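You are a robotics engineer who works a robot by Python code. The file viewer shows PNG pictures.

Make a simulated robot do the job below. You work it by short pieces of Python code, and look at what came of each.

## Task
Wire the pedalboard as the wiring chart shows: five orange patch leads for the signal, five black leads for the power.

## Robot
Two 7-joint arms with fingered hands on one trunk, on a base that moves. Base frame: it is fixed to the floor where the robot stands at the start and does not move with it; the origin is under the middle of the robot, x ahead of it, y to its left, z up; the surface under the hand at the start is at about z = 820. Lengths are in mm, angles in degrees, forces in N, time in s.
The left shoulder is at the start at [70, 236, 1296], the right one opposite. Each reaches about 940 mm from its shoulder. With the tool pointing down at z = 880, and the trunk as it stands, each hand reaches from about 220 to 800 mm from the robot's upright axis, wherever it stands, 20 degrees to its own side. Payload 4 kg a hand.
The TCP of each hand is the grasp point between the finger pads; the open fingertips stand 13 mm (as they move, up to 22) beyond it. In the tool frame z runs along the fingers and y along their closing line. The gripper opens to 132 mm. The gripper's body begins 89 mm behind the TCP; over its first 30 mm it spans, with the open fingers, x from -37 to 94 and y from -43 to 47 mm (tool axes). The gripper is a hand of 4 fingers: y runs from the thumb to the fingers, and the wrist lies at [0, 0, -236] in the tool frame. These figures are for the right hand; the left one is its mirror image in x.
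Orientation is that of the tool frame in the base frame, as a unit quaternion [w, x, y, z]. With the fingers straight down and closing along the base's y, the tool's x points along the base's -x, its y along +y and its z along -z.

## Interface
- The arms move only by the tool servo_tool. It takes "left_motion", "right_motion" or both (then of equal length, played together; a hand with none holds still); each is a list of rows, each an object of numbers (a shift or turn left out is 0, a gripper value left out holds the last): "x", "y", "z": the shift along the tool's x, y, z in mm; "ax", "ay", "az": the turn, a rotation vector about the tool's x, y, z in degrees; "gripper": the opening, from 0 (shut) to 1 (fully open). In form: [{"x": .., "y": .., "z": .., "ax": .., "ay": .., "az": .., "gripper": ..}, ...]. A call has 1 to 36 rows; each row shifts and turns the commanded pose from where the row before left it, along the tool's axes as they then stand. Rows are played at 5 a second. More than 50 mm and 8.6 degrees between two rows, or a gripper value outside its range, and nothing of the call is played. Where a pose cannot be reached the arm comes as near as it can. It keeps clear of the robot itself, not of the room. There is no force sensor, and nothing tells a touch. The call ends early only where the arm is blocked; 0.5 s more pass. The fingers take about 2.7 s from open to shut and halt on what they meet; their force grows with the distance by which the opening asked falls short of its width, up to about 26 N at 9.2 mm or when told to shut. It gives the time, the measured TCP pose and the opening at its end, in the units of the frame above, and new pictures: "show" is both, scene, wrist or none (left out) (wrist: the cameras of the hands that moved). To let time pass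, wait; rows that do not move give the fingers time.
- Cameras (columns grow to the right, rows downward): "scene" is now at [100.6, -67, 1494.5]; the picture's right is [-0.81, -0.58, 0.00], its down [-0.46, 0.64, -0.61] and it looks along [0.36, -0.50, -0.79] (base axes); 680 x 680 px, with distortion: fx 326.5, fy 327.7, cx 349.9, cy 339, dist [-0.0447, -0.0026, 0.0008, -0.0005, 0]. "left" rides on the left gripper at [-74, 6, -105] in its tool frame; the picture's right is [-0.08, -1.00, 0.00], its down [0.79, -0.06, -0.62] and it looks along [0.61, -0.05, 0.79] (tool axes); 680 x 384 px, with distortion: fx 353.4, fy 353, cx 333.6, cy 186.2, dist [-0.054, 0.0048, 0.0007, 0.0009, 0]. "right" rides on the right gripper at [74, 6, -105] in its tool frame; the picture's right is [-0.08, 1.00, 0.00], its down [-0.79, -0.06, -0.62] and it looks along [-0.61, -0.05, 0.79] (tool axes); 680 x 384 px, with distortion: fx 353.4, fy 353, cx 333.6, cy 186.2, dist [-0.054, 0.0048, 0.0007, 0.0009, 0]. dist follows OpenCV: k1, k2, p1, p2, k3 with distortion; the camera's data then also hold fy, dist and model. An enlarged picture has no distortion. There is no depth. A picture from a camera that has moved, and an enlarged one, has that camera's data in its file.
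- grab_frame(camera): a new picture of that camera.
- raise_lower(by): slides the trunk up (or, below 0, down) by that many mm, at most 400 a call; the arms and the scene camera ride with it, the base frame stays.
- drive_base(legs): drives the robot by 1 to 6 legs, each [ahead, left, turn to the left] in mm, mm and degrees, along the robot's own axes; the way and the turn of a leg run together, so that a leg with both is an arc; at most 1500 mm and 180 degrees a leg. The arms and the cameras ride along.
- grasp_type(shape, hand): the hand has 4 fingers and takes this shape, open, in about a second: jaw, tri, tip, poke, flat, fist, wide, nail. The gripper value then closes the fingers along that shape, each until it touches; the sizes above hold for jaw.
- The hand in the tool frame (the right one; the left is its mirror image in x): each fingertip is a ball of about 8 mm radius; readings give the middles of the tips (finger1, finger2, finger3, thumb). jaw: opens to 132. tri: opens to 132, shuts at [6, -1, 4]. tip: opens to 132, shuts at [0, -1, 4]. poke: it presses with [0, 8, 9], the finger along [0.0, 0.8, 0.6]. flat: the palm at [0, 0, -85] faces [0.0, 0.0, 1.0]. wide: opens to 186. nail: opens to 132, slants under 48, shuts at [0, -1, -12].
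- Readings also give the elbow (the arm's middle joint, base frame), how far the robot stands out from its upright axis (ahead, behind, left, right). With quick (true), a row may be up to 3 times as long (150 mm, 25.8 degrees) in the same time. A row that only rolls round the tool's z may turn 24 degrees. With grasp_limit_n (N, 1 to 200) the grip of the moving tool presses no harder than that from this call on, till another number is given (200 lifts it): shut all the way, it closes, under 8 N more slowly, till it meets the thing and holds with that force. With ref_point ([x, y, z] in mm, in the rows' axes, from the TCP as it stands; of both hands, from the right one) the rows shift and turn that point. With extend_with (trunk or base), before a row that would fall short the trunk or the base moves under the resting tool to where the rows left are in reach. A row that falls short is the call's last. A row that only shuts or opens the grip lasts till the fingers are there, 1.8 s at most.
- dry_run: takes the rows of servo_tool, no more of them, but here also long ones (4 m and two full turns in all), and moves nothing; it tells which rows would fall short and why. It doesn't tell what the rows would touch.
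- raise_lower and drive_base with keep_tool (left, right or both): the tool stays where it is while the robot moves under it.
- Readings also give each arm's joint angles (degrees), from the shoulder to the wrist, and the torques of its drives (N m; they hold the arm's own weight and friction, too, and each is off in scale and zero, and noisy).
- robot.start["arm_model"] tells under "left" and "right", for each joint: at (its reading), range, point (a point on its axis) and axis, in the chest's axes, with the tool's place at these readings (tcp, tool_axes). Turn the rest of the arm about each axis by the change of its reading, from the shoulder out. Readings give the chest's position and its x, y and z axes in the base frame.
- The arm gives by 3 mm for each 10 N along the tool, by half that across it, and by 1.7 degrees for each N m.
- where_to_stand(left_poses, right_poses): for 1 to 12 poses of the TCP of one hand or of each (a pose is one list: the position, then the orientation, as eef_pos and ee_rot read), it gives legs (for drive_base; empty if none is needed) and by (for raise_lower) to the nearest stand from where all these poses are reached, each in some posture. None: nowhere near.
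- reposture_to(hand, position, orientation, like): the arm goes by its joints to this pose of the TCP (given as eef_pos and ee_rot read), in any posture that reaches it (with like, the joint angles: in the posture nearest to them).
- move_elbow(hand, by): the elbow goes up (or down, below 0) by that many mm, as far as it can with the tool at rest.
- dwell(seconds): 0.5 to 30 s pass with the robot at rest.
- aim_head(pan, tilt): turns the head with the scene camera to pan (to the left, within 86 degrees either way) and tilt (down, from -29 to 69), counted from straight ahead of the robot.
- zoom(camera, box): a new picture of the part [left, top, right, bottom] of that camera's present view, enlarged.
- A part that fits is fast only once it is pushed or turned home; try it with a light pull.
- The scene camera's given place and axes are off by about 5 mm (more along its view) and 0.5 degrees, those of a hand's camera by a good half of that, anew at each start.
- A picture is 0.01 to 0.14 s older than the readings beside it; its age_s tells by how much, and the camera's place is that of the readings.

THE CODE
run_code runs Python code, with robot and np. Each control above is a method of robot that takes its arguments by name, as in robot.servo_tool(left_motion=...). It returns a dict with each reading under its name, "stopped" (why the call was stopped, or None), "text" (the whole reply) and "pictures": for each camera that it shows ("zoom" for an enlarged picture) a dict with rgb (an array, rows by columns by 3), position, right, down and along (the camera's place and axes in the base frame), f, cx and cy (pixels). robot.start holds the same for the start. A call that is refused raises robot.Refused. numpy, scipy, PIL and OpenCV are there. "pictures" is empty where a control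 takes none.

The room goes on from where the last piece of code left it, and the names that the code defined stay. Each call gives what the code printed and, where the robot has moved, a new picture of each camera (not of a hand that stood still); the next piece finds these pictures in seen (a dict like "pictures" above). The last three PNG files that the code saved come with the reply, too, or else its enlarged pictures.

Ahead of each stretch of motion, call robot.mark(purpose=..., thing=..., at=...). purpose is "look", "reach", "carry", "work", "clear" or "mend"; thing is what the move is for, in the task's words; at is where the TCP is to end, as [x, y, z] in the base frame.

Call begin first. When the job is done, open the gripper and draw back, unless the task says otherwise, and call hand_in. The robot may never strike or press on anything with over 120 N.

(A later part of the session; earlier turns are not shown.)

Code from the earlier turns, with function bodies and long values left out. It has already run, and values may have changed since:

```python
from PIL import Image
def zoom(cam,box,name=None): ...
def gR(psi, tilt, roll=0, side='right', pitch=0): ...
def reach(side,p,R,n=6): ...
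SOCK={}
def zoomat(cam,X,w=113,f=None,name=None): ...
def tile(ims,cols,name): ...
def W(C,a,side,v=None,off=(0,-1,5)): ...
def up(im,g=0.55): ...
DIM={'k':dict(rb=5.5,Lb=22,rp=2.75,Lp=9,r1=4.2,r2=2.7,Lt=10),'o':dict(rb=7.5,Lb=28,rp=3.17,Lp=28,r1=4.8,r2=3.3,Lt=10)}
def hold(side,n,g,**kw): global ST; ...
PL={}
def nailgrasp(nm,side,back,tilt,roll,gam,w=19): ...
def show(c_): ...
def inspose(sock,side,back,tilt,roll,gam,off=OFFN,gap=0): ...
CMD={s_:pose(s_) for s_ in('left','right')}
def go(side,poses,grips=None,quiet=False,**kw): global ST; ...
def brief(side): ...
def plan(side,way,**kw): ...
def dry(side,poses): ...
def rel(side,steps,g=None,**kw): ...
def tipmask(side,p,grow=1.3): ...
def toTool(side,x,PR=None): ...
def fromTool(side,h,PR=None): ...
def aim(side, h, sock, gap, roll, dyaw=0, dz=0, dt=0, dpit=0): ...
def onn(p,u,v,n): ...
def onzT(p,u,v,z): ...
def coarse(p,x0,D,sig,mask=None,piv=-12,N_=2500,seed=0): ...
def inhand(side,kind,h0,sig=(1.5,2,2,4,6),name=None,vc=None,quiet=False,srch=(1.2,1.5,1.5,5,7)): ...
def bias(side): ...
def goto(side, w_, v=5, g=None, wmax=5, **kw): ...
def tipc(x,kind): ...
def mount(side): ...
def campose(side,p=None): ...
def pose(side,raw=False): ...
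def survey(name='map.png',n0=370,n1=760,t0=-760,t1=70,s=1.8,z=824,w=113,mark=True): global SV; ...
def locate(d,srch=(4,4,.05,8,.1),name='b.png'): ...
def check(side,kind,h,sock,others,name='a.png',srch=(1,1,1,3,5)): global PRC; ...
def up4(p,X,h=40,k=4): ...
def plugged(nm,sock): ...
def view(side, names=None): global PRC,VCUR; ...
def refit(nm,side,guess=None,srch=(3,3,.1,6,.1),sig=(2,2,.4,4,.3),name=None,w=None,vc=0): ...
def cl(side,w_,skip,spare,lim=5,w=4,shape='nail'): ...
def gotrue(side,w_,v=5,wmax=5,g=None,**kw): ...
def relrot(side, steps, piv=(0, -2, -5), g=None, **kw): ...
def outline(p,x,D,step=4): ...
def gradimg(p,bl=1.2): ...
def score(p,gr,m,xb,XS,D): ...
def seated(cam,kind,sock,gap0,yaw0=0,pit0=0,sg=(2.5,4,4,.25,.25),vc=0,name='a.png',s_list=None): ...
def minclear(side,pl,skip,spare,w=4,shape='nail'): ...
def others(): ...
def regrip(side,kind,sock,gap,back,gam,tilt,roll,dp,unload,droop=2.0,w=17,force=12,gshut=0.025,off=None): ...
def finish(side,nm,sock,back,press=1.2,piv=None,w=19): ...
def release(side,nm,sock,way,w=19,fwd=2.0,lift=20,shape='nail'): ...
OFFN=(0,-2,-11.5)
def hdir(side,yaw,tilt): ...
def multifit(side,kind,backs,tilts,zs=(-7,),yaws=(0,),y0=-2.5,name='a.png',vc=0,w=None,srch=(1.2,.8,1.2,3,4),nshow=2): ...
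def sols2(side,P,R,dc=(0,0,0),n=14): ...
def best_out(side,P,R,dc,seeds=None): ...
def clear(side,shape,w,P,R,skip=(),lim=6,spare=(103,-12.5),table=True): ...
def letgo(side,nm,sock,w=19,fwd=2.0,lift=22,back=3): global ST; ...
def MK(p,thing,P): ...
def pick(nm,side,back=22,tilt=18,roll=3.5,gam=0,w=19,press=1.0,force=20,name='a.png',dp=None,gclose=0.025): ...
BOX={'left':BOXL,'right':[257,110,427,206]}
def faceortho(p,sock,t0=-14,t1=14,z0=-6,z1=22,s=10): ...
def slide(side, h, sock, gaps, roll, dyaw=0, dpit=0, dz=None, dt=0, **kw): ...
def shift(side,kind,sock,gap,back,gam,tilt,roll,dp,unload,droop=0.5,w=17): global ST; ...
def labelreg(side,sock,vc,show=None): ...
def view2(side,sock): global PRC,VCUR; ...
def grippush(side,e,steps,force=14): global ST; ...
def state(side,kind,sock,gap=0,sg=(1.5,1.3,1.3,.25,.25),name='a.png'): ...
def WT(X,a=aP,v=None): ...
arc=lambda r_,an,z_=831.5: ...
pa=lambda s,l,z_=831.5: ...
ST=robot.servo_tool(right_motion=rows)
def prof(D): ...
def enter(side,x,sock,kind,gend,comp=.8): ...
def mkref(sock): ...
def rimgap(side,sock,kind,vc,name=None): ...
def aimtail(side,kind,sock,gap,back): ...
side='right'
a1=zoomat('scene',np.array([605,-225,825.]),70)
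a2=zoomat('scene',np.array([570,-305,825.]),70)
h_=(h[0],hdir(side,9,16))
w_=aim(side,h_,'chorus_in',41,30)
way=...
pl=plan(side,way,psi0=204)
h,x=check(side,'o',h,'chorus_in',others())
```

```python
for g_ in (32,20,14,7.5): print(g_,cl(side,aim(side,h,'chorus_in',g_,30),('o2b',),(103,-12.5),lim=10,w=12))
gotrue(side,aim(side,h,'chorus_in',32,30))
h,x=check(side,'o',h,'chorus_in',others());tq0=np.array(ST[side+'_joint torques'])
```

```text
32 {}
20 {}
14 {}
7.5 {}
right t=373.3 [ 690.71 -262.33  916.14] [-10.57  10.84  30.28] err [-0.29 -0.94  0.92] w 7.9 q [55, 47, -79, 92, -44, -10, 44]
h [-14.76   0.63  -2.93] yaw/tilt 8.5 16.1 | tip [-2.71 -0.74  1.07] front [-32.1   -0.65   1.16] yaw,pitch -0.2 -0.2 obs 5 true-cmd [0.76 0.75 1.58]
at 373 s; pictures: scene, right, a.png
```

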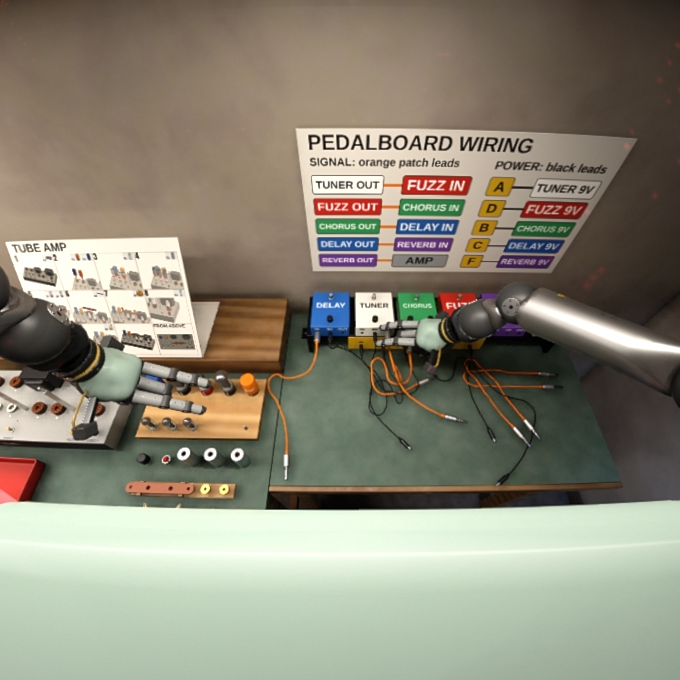

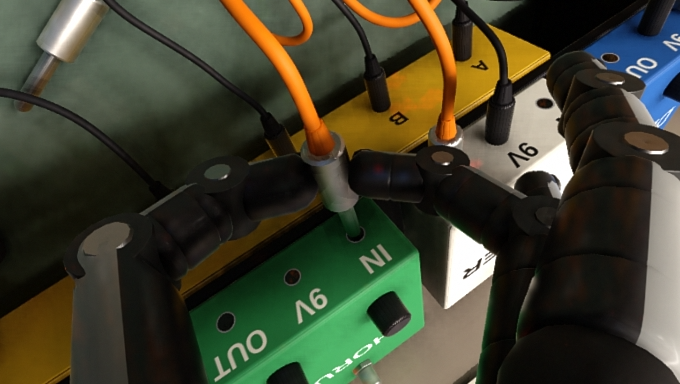

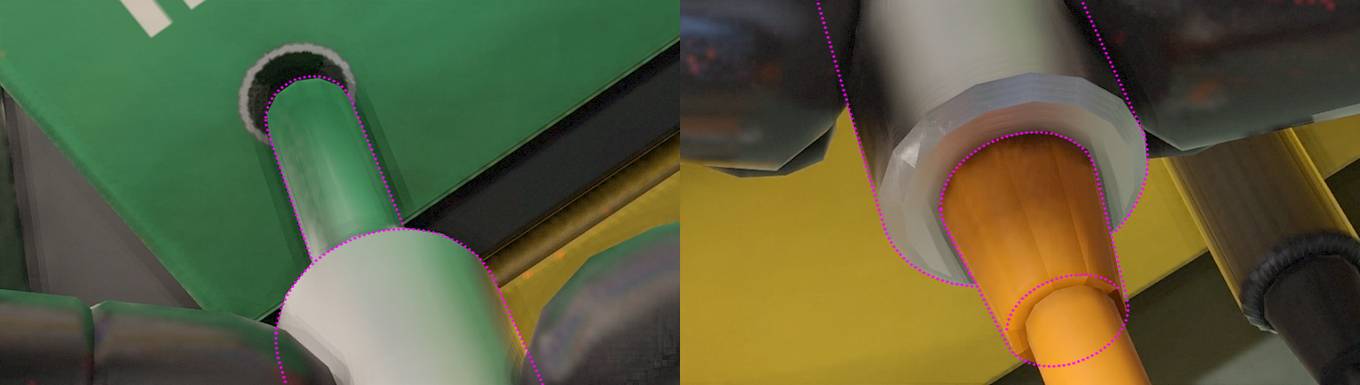

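```python
MK('work','push orange plug into CHORUS IN',aim(side,h,'chorus_in',9,30)[0])
enter(side,x,'chorus_in','o',8.5)
x,y,im=state(side,'o','chorus_in',10,sg=(3,1.5,1.5,.25,.25))
```

```text
right t=375.0 [ 712.55 -260.67  915.63] [-10.51  10.72  30.36] err [-2.06  0.02  0.79] w 7.9 q [56, 45, -79, 87, -45, -8, 42]
push [ 3.14 -0.4   1.1  -1.03  0.56 -0.63  0.06]
obs 3 label 0.97 (0.0, -0.1) true-cmd [-1.94  0.69  0.89]
pinch [-27.89  -2.01   3.38]
chorus_in gap 11.63 yaw -0.4 pitch 0.5 off [0.09 0.07] score 0.29
at 375 s; pictures: scene, right, a.png
```

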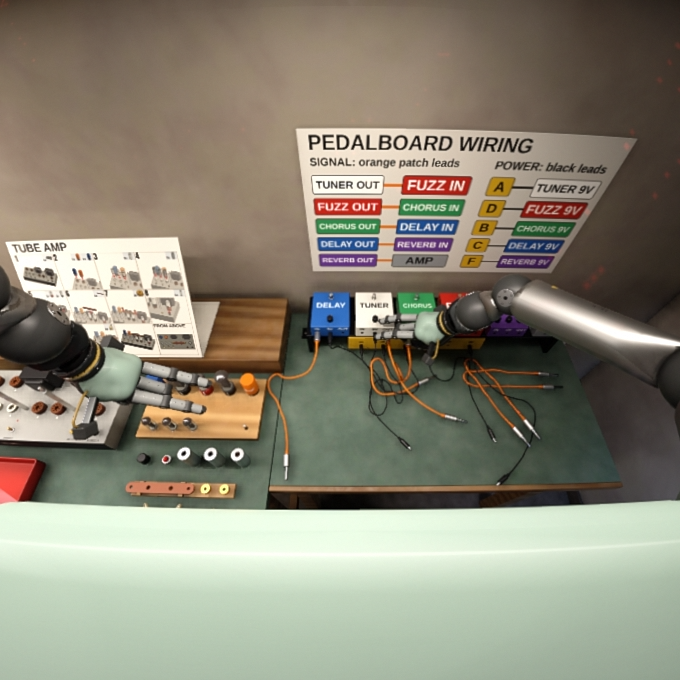

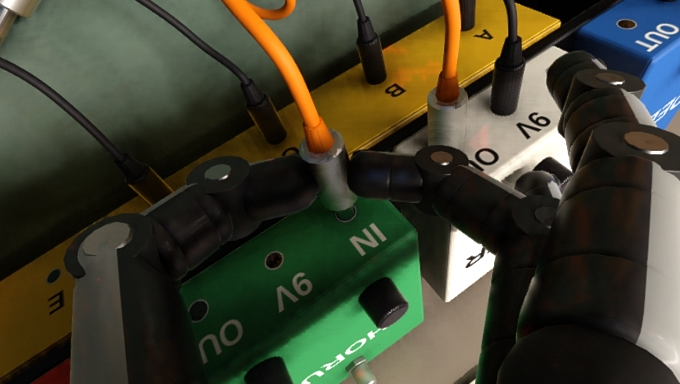

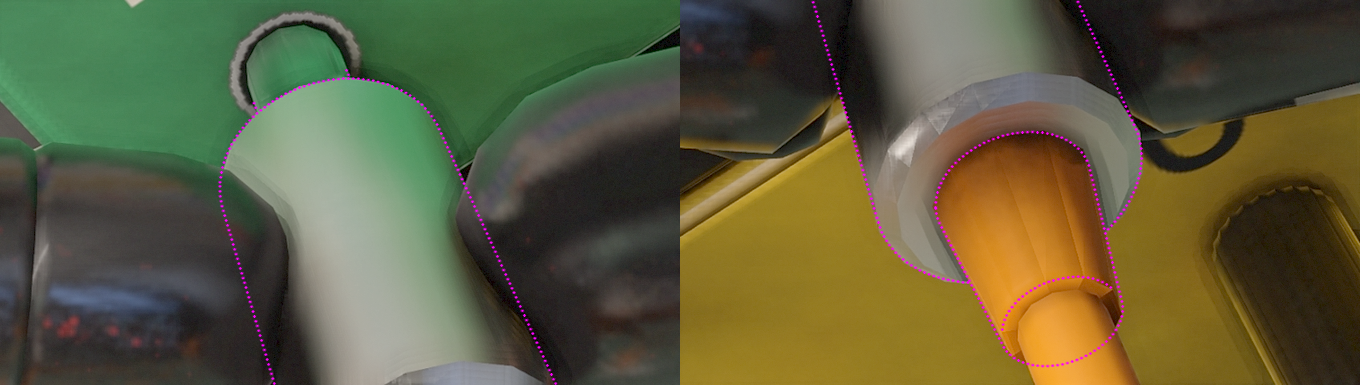

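```python
x,y,e=shift(side,'o','chorus_in',11.6,34.5,0,11,30,np.array([0.2,0.7,1.0]),(-2.4,0,0),w=19)
print(PRC[1].T@e)
```

```text
right t=377.5 [ 692.54 -257.74  912.21] [-0.38 11.07 30.22] err [-0.49  0.24  1.39] w 19.0 q [57, 45, -80, 86, -47, -3, 34]
obs 4 true-cmd [ 0.58 -0.5   0.69]
chorus_in gap 12.16 yaw 0.4 pitch 1.8 off [-0.09 -0.07] score 0.48
pinch [-45.74  -0.96  -0.85] tail - pinch [-0.9   0.81 -0.69]
[1.08 0.35 0.8 ]
at 377 s; pictures: scene, right, a.png
```

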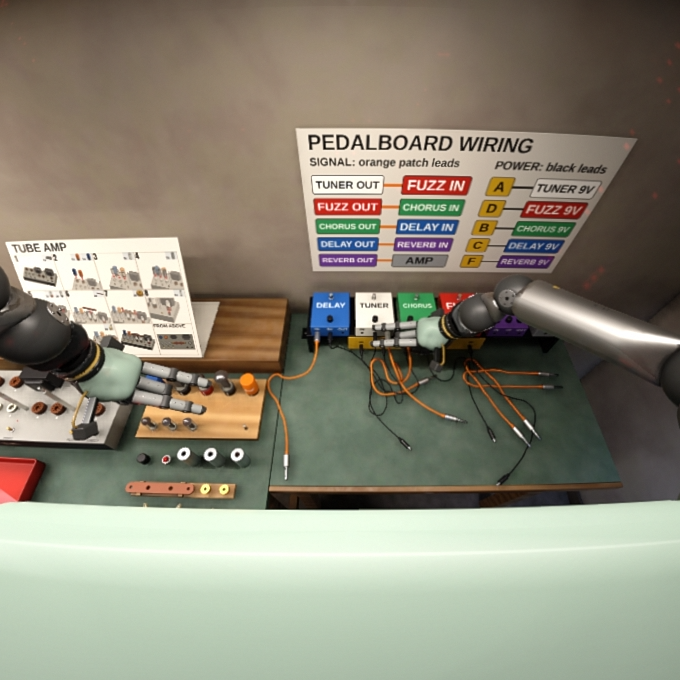

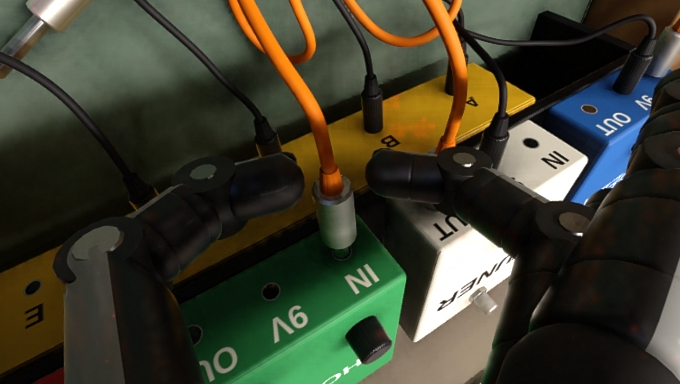

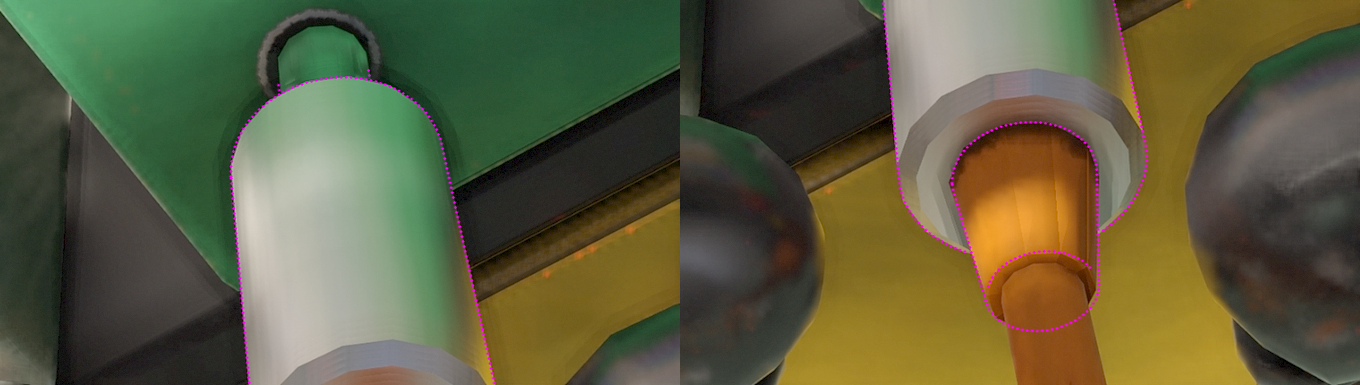

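```python
tq0=np.array(ST[side+'_joint torques'])
grippush(side,e-1.3*PRC[1][:,2],[(3.5,0,1.2),(4.5,0,.5),(4.5,0,.5),(3,0,.8),(2.7,0,1.0)],force=13)
x,y,im=state(side,'o','chorus_in',0)
```

```text
right t=380.2 [ 701.3  -257.38  912.3 ] [-0.55 10.74 29.98] err [-8.77  0.43 -2.94] w 3.3 q [58, 43, -80, 84, -48, -2, 33]
push [ 9.87  1.45  6.69 -3.03  4.33 -1.36 -0.11]
obs 3 label 0.95 (-0.1, 0.0) true-cmd [-8.56  0.49 -3.01]
pinch [-37.77   0.22  -0.12]
chorus_in gap 0.64 yaw 0.1 pitch -0.3 off [ 0.03 -0.08] score 0.26
at 380 s; pictures: scene, right, a.png
```

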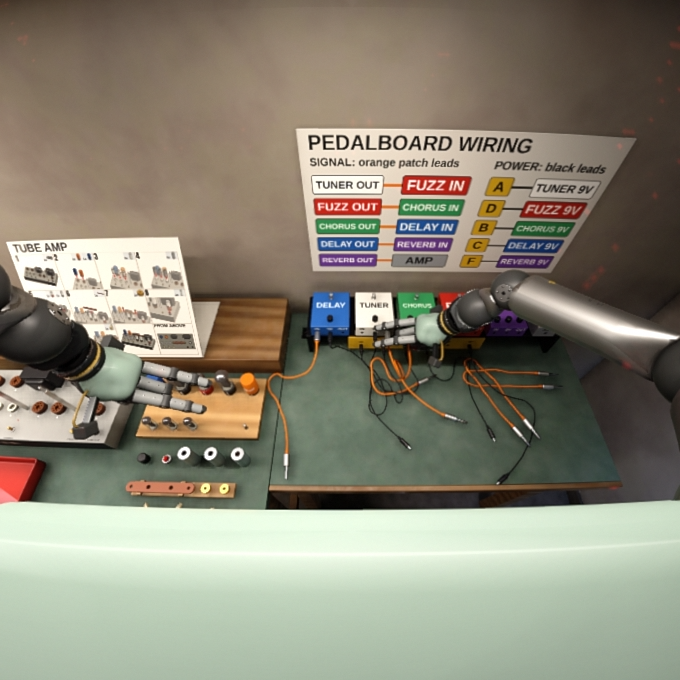

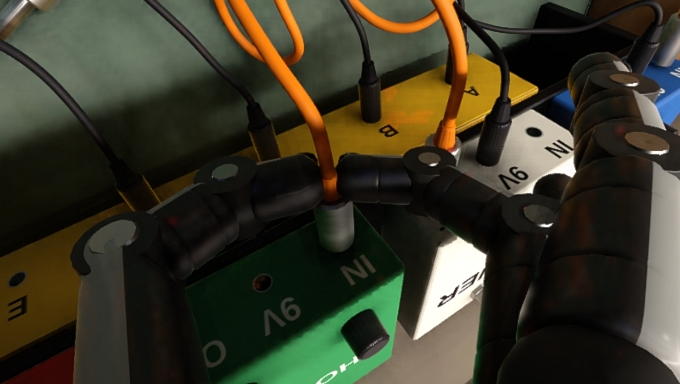

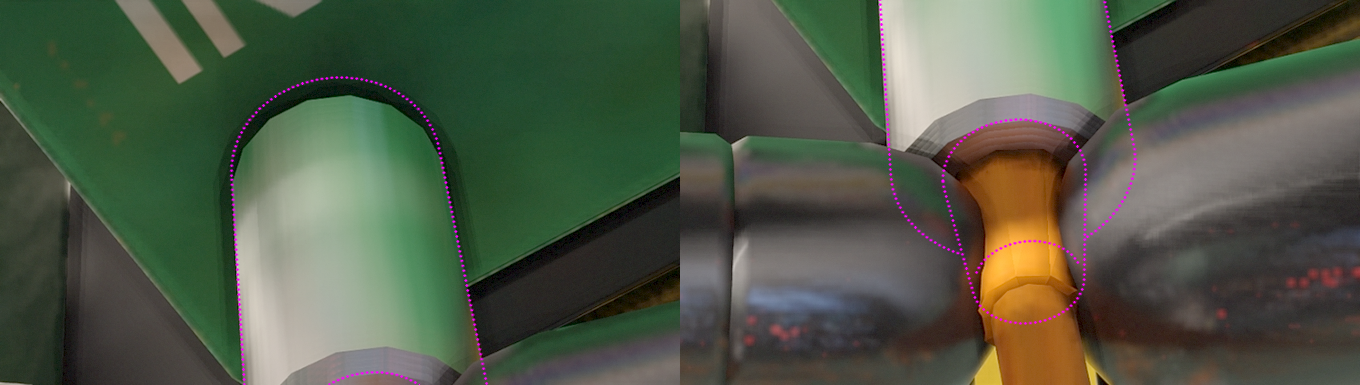

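```python
rel(side,[(0.5,0,1.8),(0,1.8,-1.4),(0,-1.8,-1.8),(0,-1.8,1.6),(0.5,1.8,0.4)])
print('push',np.array(ST[side+'_joint torques'])-tq0)
x,y,im=state(side,'o','chorus_in',0)
```

```text
right t=381.4 [ 703.87 -257.01  912.31] [-0.56 10.71 30.08] err [-7.21  0.8  -3.53] w 3.1 q [58, 43, -80, 83, -48, -2, 33]
push [10.06  1.22  6.09 -2.82  3.7  -1.15 -0.06]
obs 3 label 0.89 (-0.1, 0.0) true-cmd [-6.71  0.28 -3.41]
pinch [-34.92  -0.01   0.07]
chorus_in gap -1.84 yaw 0.4 pitch -0.9 off [-0.02  0.01] score 0.25
at 381 s; pictures: scene, a.png
```

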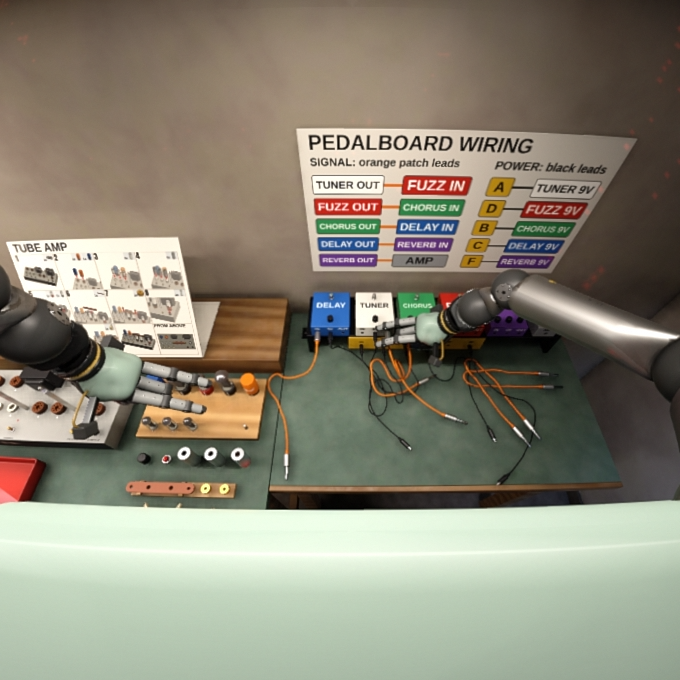

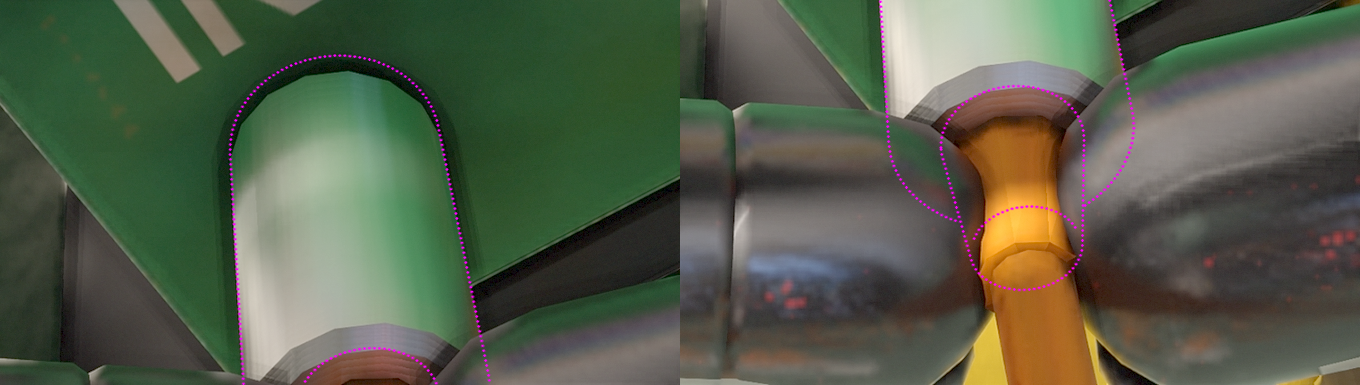

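```python
rel(side,[(1.0,0,2.0),(0.5,1.8,-1.4),(0,-1.8,-1.8),(0,-1.8,1.6),(0.5,1.8,0.3)])
print('push',np.array(ST[side+'_joint torques'])-tq0)
x,y,im=state(side,'o','chorus_in',0)
```

```text
right t=382.7 [ 704.45 -257.12  913.4 ] [-0.49 10.69 30.1 ] err [-8.63  0.7  -3.13] w 2.3 q [58, 43, -80, 83, -48, -2, 33]
push [11.78  1.53  7.08 -2.52  4.11 -1.45 -0.05]
obs 3 label 0.88 (-0.1, -0.1) true-cmd [-8.09 -0.02 -3.3 ]
pinch [-34.27  -0.32   0.86]
chorus_in gap -0.85 yaw 0.0 pitch -0.5 off [-0.05  0.07] score 0.28
at 383 s; pictures: scene, a.png
```

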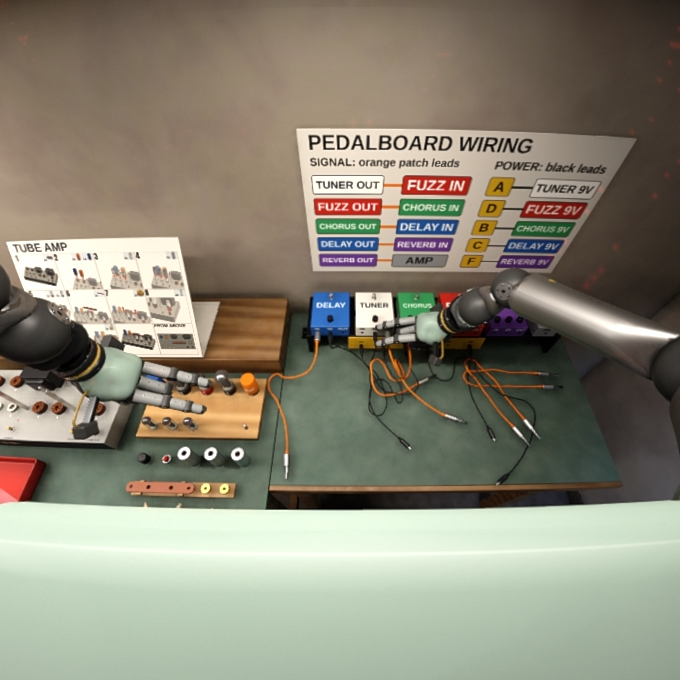

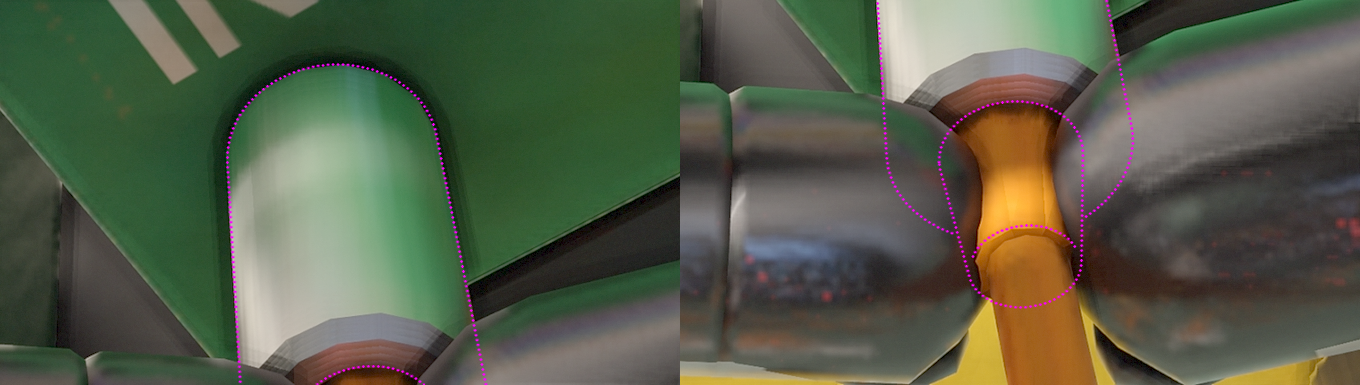

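```python
b0=zoomat(side,SOCK['chorus_in']+[0,0,7],113)['rgb']
rel(side,[(0.5,1.5,1.2),(0,-3,-2.6),(0,1.5,1.0)])
print('push',np.array(ST[side+'_joint torques'])-tq0)
x,y,im=state(side,'o','chorus_in',0)
b1=zoomat(side,SOCK['chorus_in']+[0,0,7],113)['rgb']
Image.fromarray(np.hstack([up(b0),up(b1)])).save('b.png')
```

```text
right t=383.7 [ 705.68 -257.66  913.01] [-0.62 10.63 30.08] err [-7.9   0.16 -3.13] w 2.5 q [58, 43, -80, 83, -48, -2, 33]
push [10.91  1.08  6.36 -3.35  4.02 -1.51 -0.08]
obs 3 label 0.89 (-0.1, -0.1) true-cmd [-7.83  0.2  -3.33]
pinch [-33.51  -0.09   0.43]
chorus_in gap -1.11 yaw 0.0 pitch -0.5 off [-0.06  0.12] score 0.25
at 384 s; pictures: scene, a.png, b.png
```

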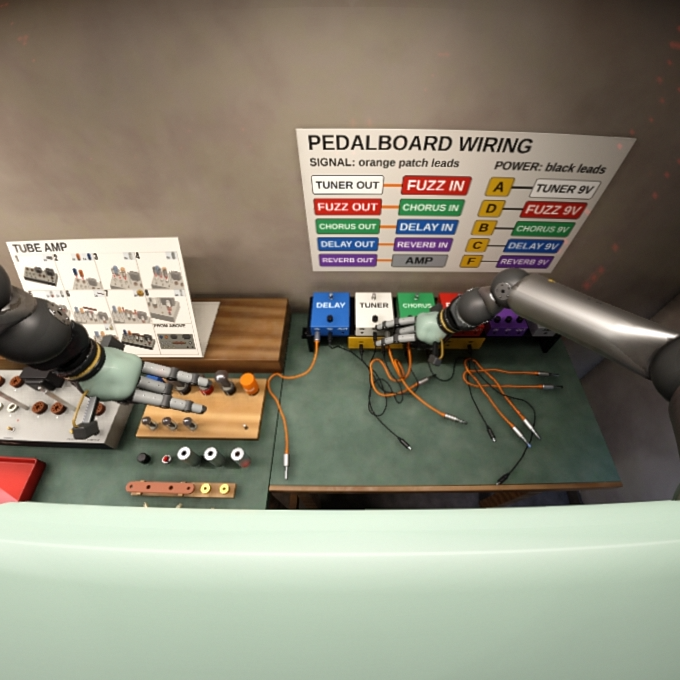

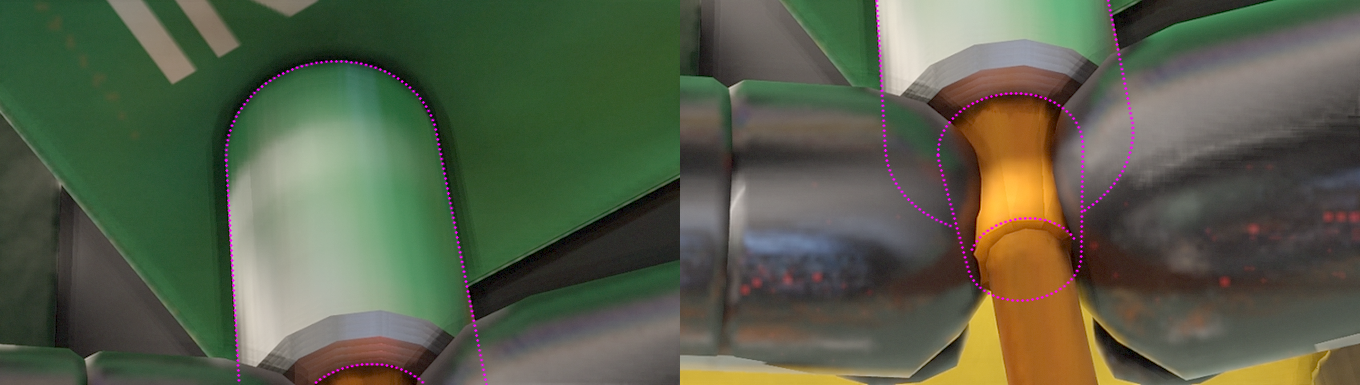

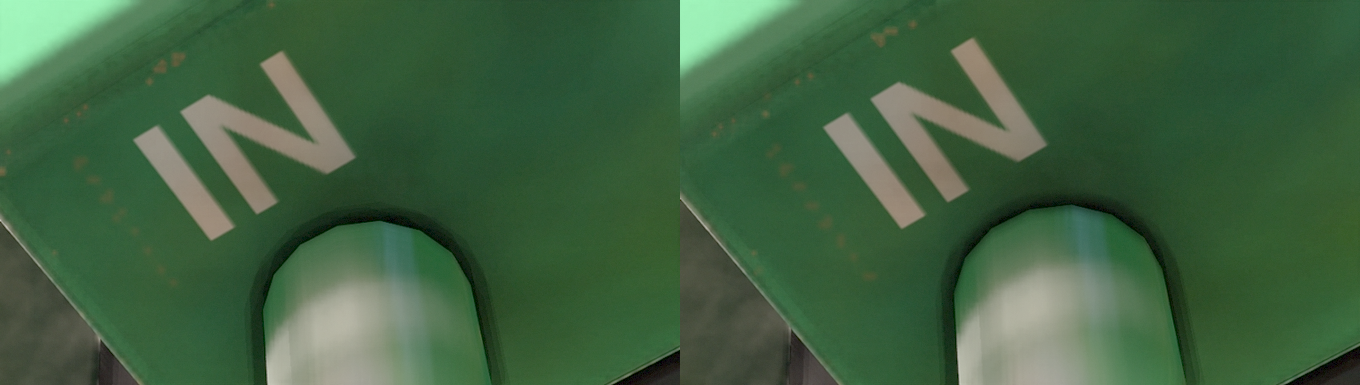

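```python
rel(side,[(-5,0,-2.3),(-5.2,0,-1.9)])
print('push',np.array(ST[side+'_joint torques'])-tq0)
x,y,im=state(side,'o','chorus_in',-1)
```

```text
right t=384.7 [ 705.35 -257.6   912.74] [-0.5  11.27 30.27] err [1.97 0.21 0.8 ] w 2.3 q [59, 44, -81, 84, -47, -2, 34]
push [ 1.32  0.51  0.55  0.15  0.22  0.12 -0.1 ]
obs 3 label 0.89 (-0.1, -0.1) true-cmd [1.7 0.2 0.4]
pinch [-34.29  -0.1   -0.09]
chorus_in gap -2.86 yaw 0.4 pitch -1.3 off [-0.07 -0.03] score 0.24
at 385 s; pictures: scene, a.png
```

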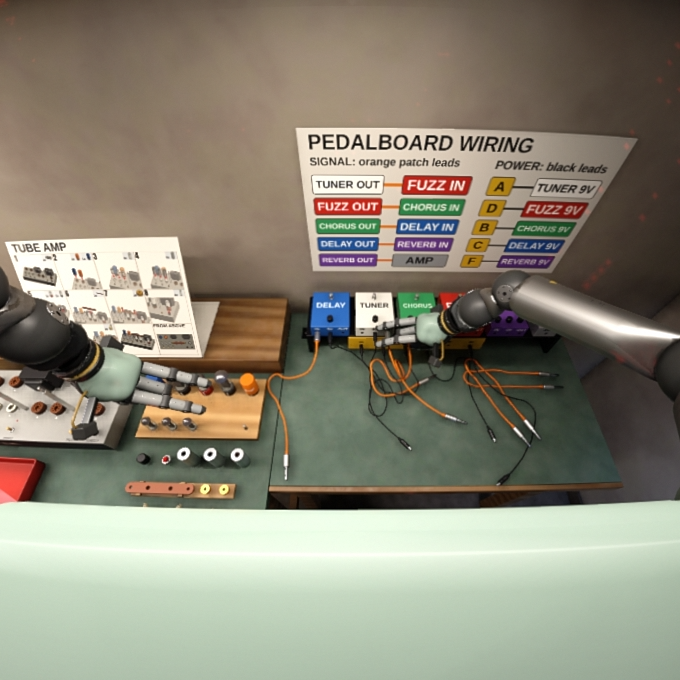

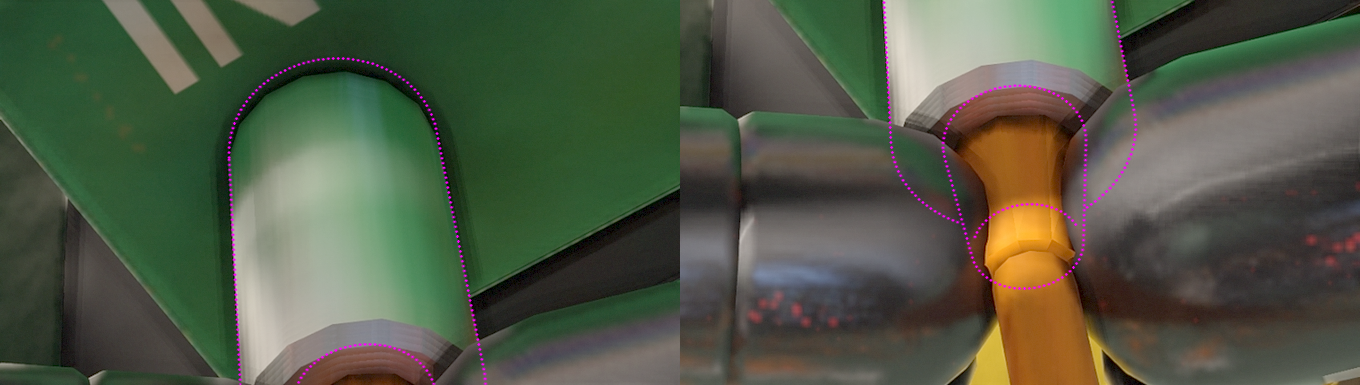

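```python
letgo(side,'o2b','chorus_in',w=19)
survey('map.png',mark=False)
```

```text
right t=386.7 [ 697.9  -268.51  930.23] [-0.36 11.25 30.16] err [-0.21  0.08 -0.41] w 20.5 q [59, 47, -80, 88, -49, -2, 35]
at 387 s; pictures: scene, right, map.png
```

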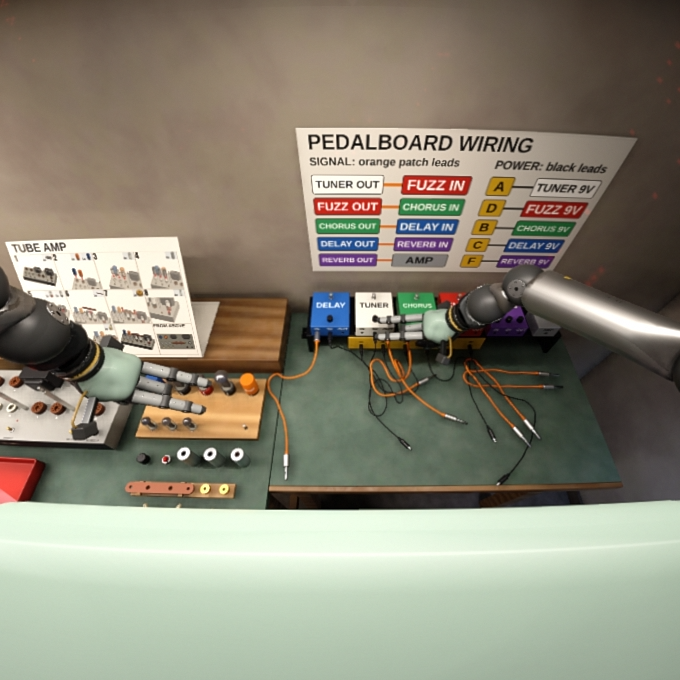

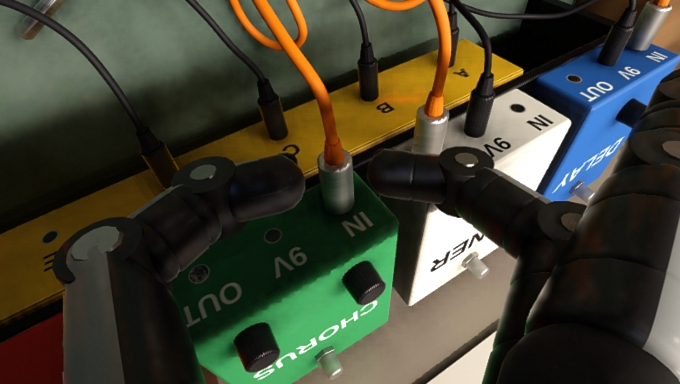

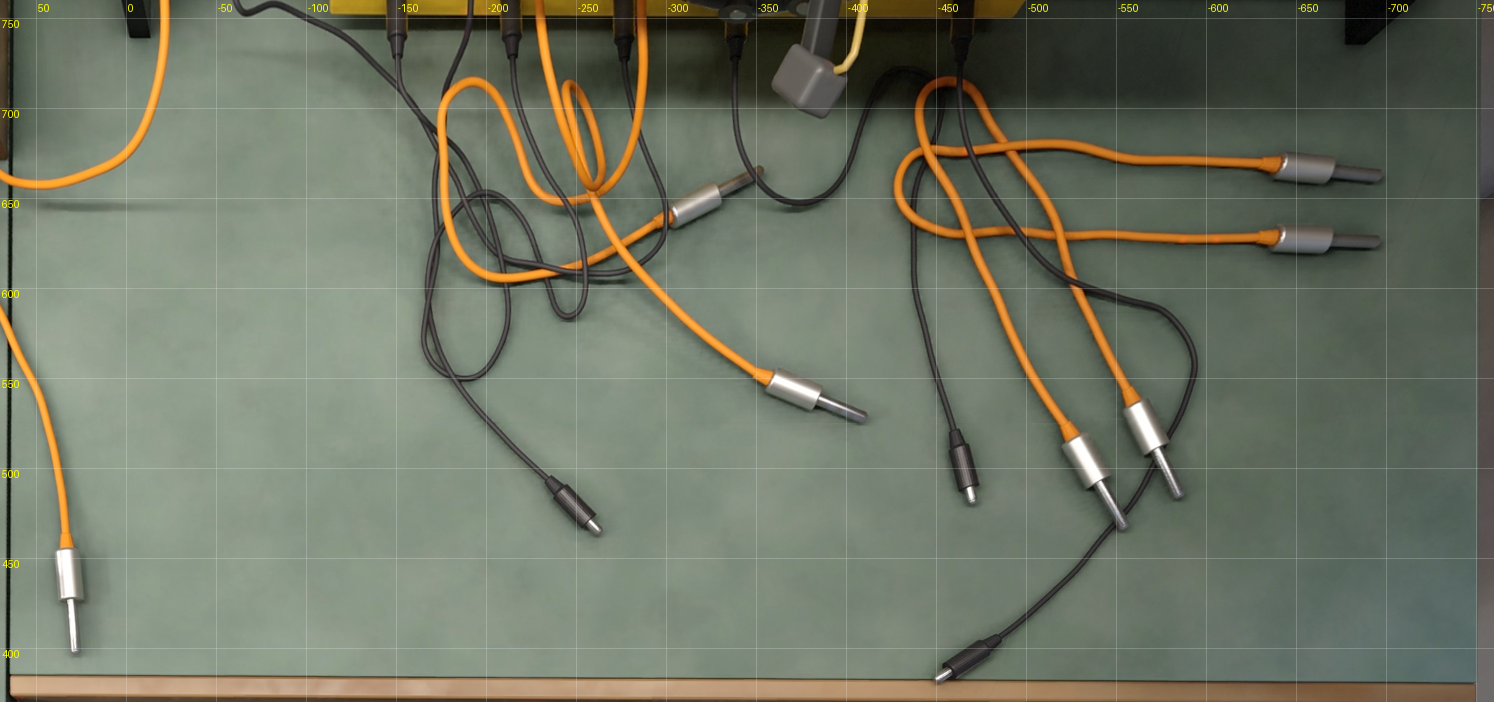

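```python
locate({'o2a':(653,-328,-63),'o3a':(538,-383,-111),'k3b':None,'k4b':None,'o1a':None})
a1=zoomat('scene',np.array([645,-300,825.]),70)
Image.fromarray(up(a1['rgb'],.7)[::-1,::-1]).save('a.png')
for back in (12,18):
  for gam in (155,165,180,195):
    for tilt,roll in ((5,5),(5,9),(15,7)):
      C,a,P,R=nailgrasp('o2a',side,back,tilt,roll,gam,23)
      print(back,gam,tilt,roll,'yaw %.0f'%a[0],show(clear(side,'nail',23,P,R,skip=('o2a',),lim=8)))
```

```text
o2a [ 651.47 -326.25  827.02  -63.4    -0.05] (86, 0.48) 0.72
o3a [ 537.96 -382.65  827.   -112.4    -0.06] (101, 0.41) 0.77
k3b [ 470.05 -256.85  825.62 -135.54    0.01] (69, 0.47) 0.75
k4b [ 488.32 -467.56  825.5  -165.53    0.02] (71, 0.51) 0.79
o1a [ 425.92   29.6   827.07 -174.43    0.09] (106, 1.05) 0.65
12 155 5 5 yaw 92 {'tprox/k4a': -2.8, 'tmid/k4a': -1.5, 'ftip/mat': 4.4, 'rear/o3a': 5.7}
12 155 5 9 yaw 92 {'tprox/k4a': -3.4, 'tmid/k4a': -1.3, 'ftip/mat': 7.2}
12 155 15 7 yaw 92 {'tprox/k4a': -9.8, 'tmid/k4a': -5.0, 'ftip/mat': 5.8, 'rear/o3a': 6.3}
12 165 5 5 yaw 102 {'rear/o3a': -2.9, 'ftip/mat': 4.4, 'tprox/k4a': 6.7}
12 165 5 9 yaw 102 {'rear/o3a': 5.8, 'tprox/k4a': 6.8, 'ftip/mat': 7.2}
12 165 15 7 yaw 102 {'rear/o3a': -2.5, 'tprox/k4a': -0.2, 'tmid/k4a': 3.0, 'ftip/mat': 5.8}
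12 180 5 5 yaw 117 {'ftip/mat': 4.4}
12 180 5 9 yaw 117 {'ftip/mat': 7.2}
12 180 15 7 yaw 117 {'ftip/mat': 5.8}
12 195 5 5 yaw 132 {'tprox/k1b': 1.4, 'tmid/k1b': 1.9, 'front/o3a': 3.0, 'ftip/mat': 4.4}
12 195 5 9 yaw 132 {'tprox/k1b': 0.7, 'tmid/k1b': 1.2, 'cam/pedals': 4.3, 'ftip/mat': 7.2}
12 195 15 7 yaw 132 {'cam/pedals': -2.2, 'cam/plate': 0.7, 'tprox/k1b': 1.8, 'tmid/k1b': 2.3, 'cam/supply': 3.2, 'ftip/mat': 5.8}
18 155 5 5 yaw 92 {'tprox/k4a': 3.0, 'tmid/k4a': 3.6, 'ftip/mat': 4.4}
18 155 5 9 yaw 92 {'tprox/k4a': 2.1, 'tmid/k4a': 4.2, 'ftip/mat': 7.2}
18 155 15 7 yaw 92 {'tprox/k4a': -4.0, 'tmid/k4a': -0.8, 'ftip/mat': 5.8}
18 165 5 5 yaw 102 {'rear/o3a': -2.1, 'ftip/mat': 4.4}
18 165 5 9 yaw 102 {'rear/o3a': 6.1, 'ftip/mat': 7.2}
18 165 15 7 yaw 102 {'rear/o3a': -1.5, 'tprox/k4a': 5.4, 'ftip/mat': 5.8}
18 180 5 5 yaw 117 {'ftip/mat': 4.4, 'tprox/k1b': 4.5, 'tmid/k1b': 5.0, 'rear/o3a': 7.2}
18 180 5 9 yaw 117 {'tprox/k1b': 4.4, 'tmid/k1b': 4.9, 'ftip/mat': 7.2}
18 180 15 7 yaw 117 {'ftip/mat': 5.8, 'rear/o3a': 7.1}
18 195 5 5 yaw 132 {'front/o3a': 1.5, 'tprox/k1b': 2.3, 'tmid/k1b': 2.8, 'ftip/mat': 4.4}
18 195 5 9 yaw 132 {'tprox/k1b': 1.6, 'tmid/k1b': 2.1, 'cam/pedals': 7.0, 'ftip/mat': 7.2}
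18 195 15 7 yaw 132 {'tprox/k1b': 0.0, 'tmid/k1b': 0.5, 'cam/pedals': 0.5, 'cam/plate': 2.9, 'ftip/mat': 5.8, 'cam/supply': 6.0}
at 387 s; pictures: b.png, a.png
```

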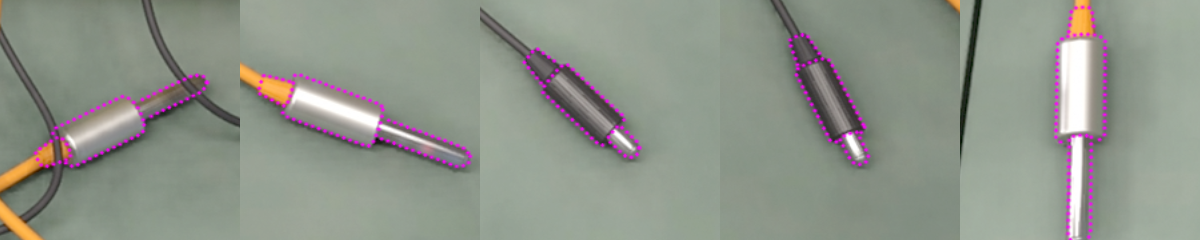

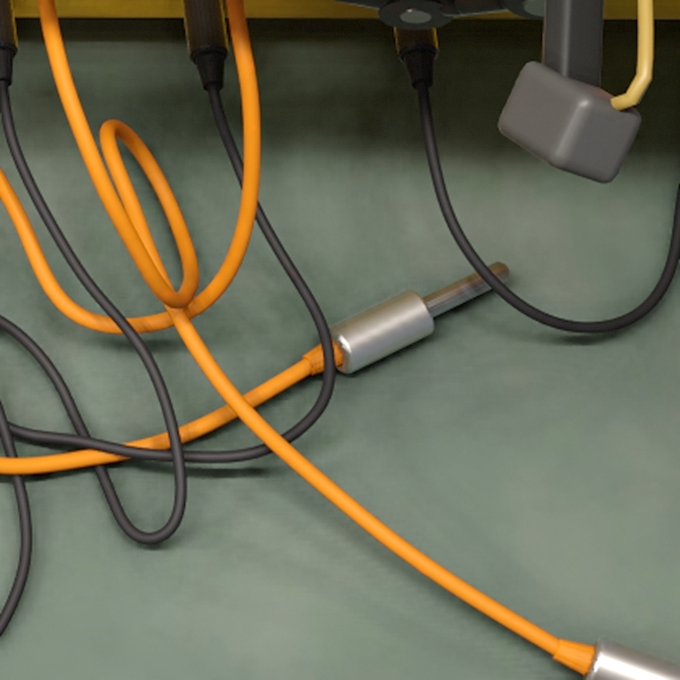

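```python
C,a,P,R=nailgrasp('o2a',side,11,8,6,178,23);print(C,a,P,show(clear(side,'nail',23,P,R,skip=('o2a',),lim=12)))
way=[([672,-275,950],15,10,24,18),([628,-310,925],85,8,10,25),W(C+[-10,-3,55],a,side,20,OFFN),W(C+[-2,0,34],a,side,10,OFFN)]
pl=plan(side,way,psi0=0);print(len(pl),minclear(side,pl,(),(103,-12.5),w=23));print(dry(side,pl))
a2=(22,8,6);P2=W([452,-330,C[2]],a2,side,None,OFFN);print(show(cl(side,P2,('o2a',),(103,-12.5),lim=12,w=23)))
print(reach(side,P2[0],gR(*a2,side)))
```

```text
[ 646.54 -316.42  831.1 ] (np.float64(114.60444428914587), 8, 6) [ 642.98 -316.29  819.98] {'ftip/mat': 5.1, 'rear/o3a': 9.4, 'fdist/mat': 9.6}
19 [23.3, 30, 30, 30, 30, 30, 30, 30, 30, 30, 30, 30, 30, 30, 25.3, 19.8, 21.3, 23.4, 22.5]
every row is in reach
{'ftip/mat': 5.1, 'fdist/mat': 9.6}
None
at 387 s; pictures: scene
```

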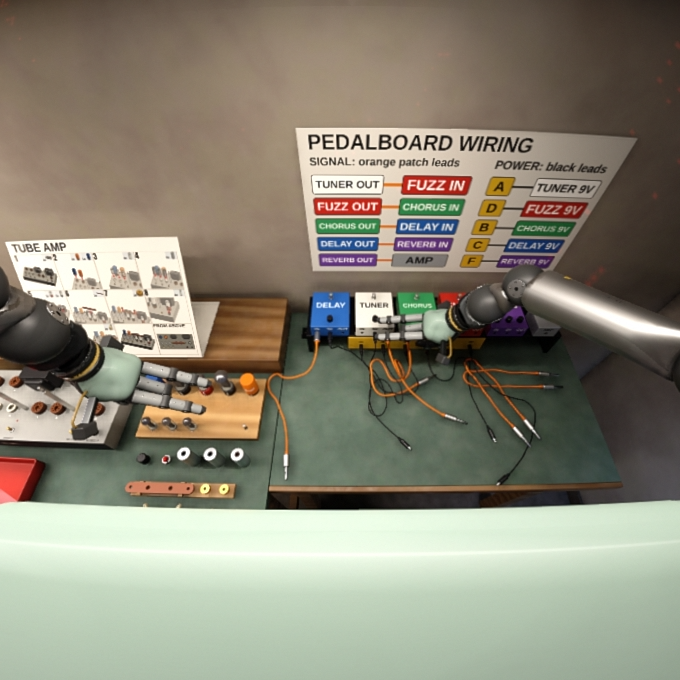

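```python
MK('reach','free end of the orange lead from CHORUS IN',P)
go(side,pl,[23/132]*len(pl))
x1,im=refit('o2a',side,srch=(3,3,.5,5,2),sig=(2,2,.6,4,2),name='a.png')
```

```text
right t=390.8 [ 640.08 -315.06  855.33] [114.5    8.35   5.84] err [-0.91  1.23  1.35] w 21.8 q [75, 29, -111, 72, -62, 5, -70]
o2a [ 649.48 -325.21  826.84  -63.22   -1.76] moved [-1.98  1.04 -0.17  0.18 -1.71] (218, 0.18) 0.55
at 391 s; pictures: scene, right, a.png
```

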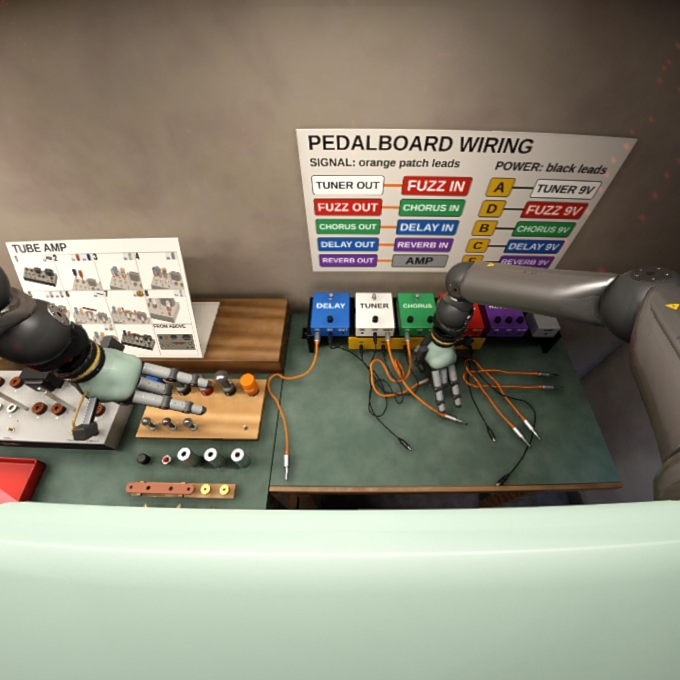

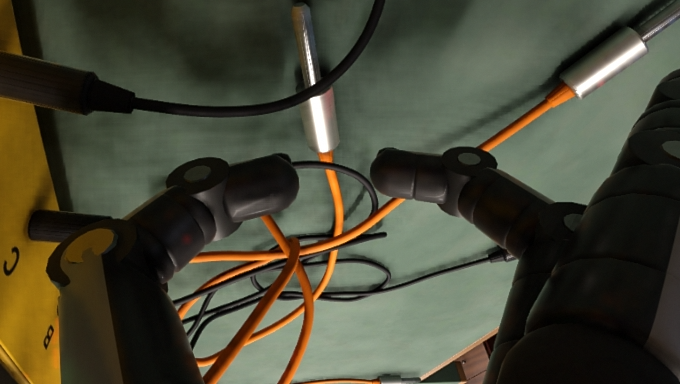

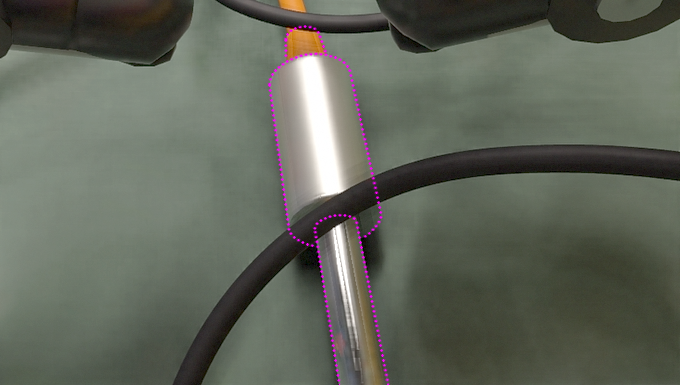

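```python
PL['o2a']=x1
def grab(nm,side,back,tilt,roll,gam,w,press=1.0,force=14,gclose=0.025,lift=((0,0,5),(0,0,6)),dp=None):
    x=PL[nm];D=DIM[nm[0]]
    C,a,P,R=nailgrasp(nm,side,back,tilt,roll,gam,w)
    dp=pose(side)[0]-CMD[side][0] if dp is None else dp
    pl=plan(side,[W(C+[0,0,10]-dp,a,side,10,OFFN),W(C+[0,0,-press]-dp,a,side,5,OFFN)],psi0=a[0]);go(side,pl,[w/132]*len(pl))
    za=up(zoom(side,BOX[side])['rgb'])
    hold(side,2,gclose,grasp_limit_n=5);zb=up(zoom(side,BOX[side])['rgb'])
    rel(side,list(lift),g=[None]*(len(lift)-1)+[0.0],grasp_limit_n=5,quiet=True)
    hold(side,1,0.0,grasp_limit_n=force);zc=up(zoom(side,BOX[side])['rgb'])
    tile([za,zb,zc],2,'a.png');return C,a
Cg,ag=grab('o2a',side,12,8,6,178,23)
```

```text
right t=392.4 [ 642.32 -314.7   819.47] [114.39   8.25   5.62] err [0.9  0.91 1.84] w 22.0 q [72, 26, -112, 65, -59, 6, -72]
right t=393.7 [ 642.26 -312.95  818.72] [114.41   8.21   5.72] err [0.84 2.66 1.09] w 10.4 q [71, 26, -112, 65, -59, 6, -72]
right t=395.3 [ 642.12 -314.49  828.96] [114.53   8.24   5.68] err [0.7  1.12 0.33] w 8.3 q [72, 26, -112, 67, -60, 6, -72]
at 395 s; pictures: scene, right, a.png
```

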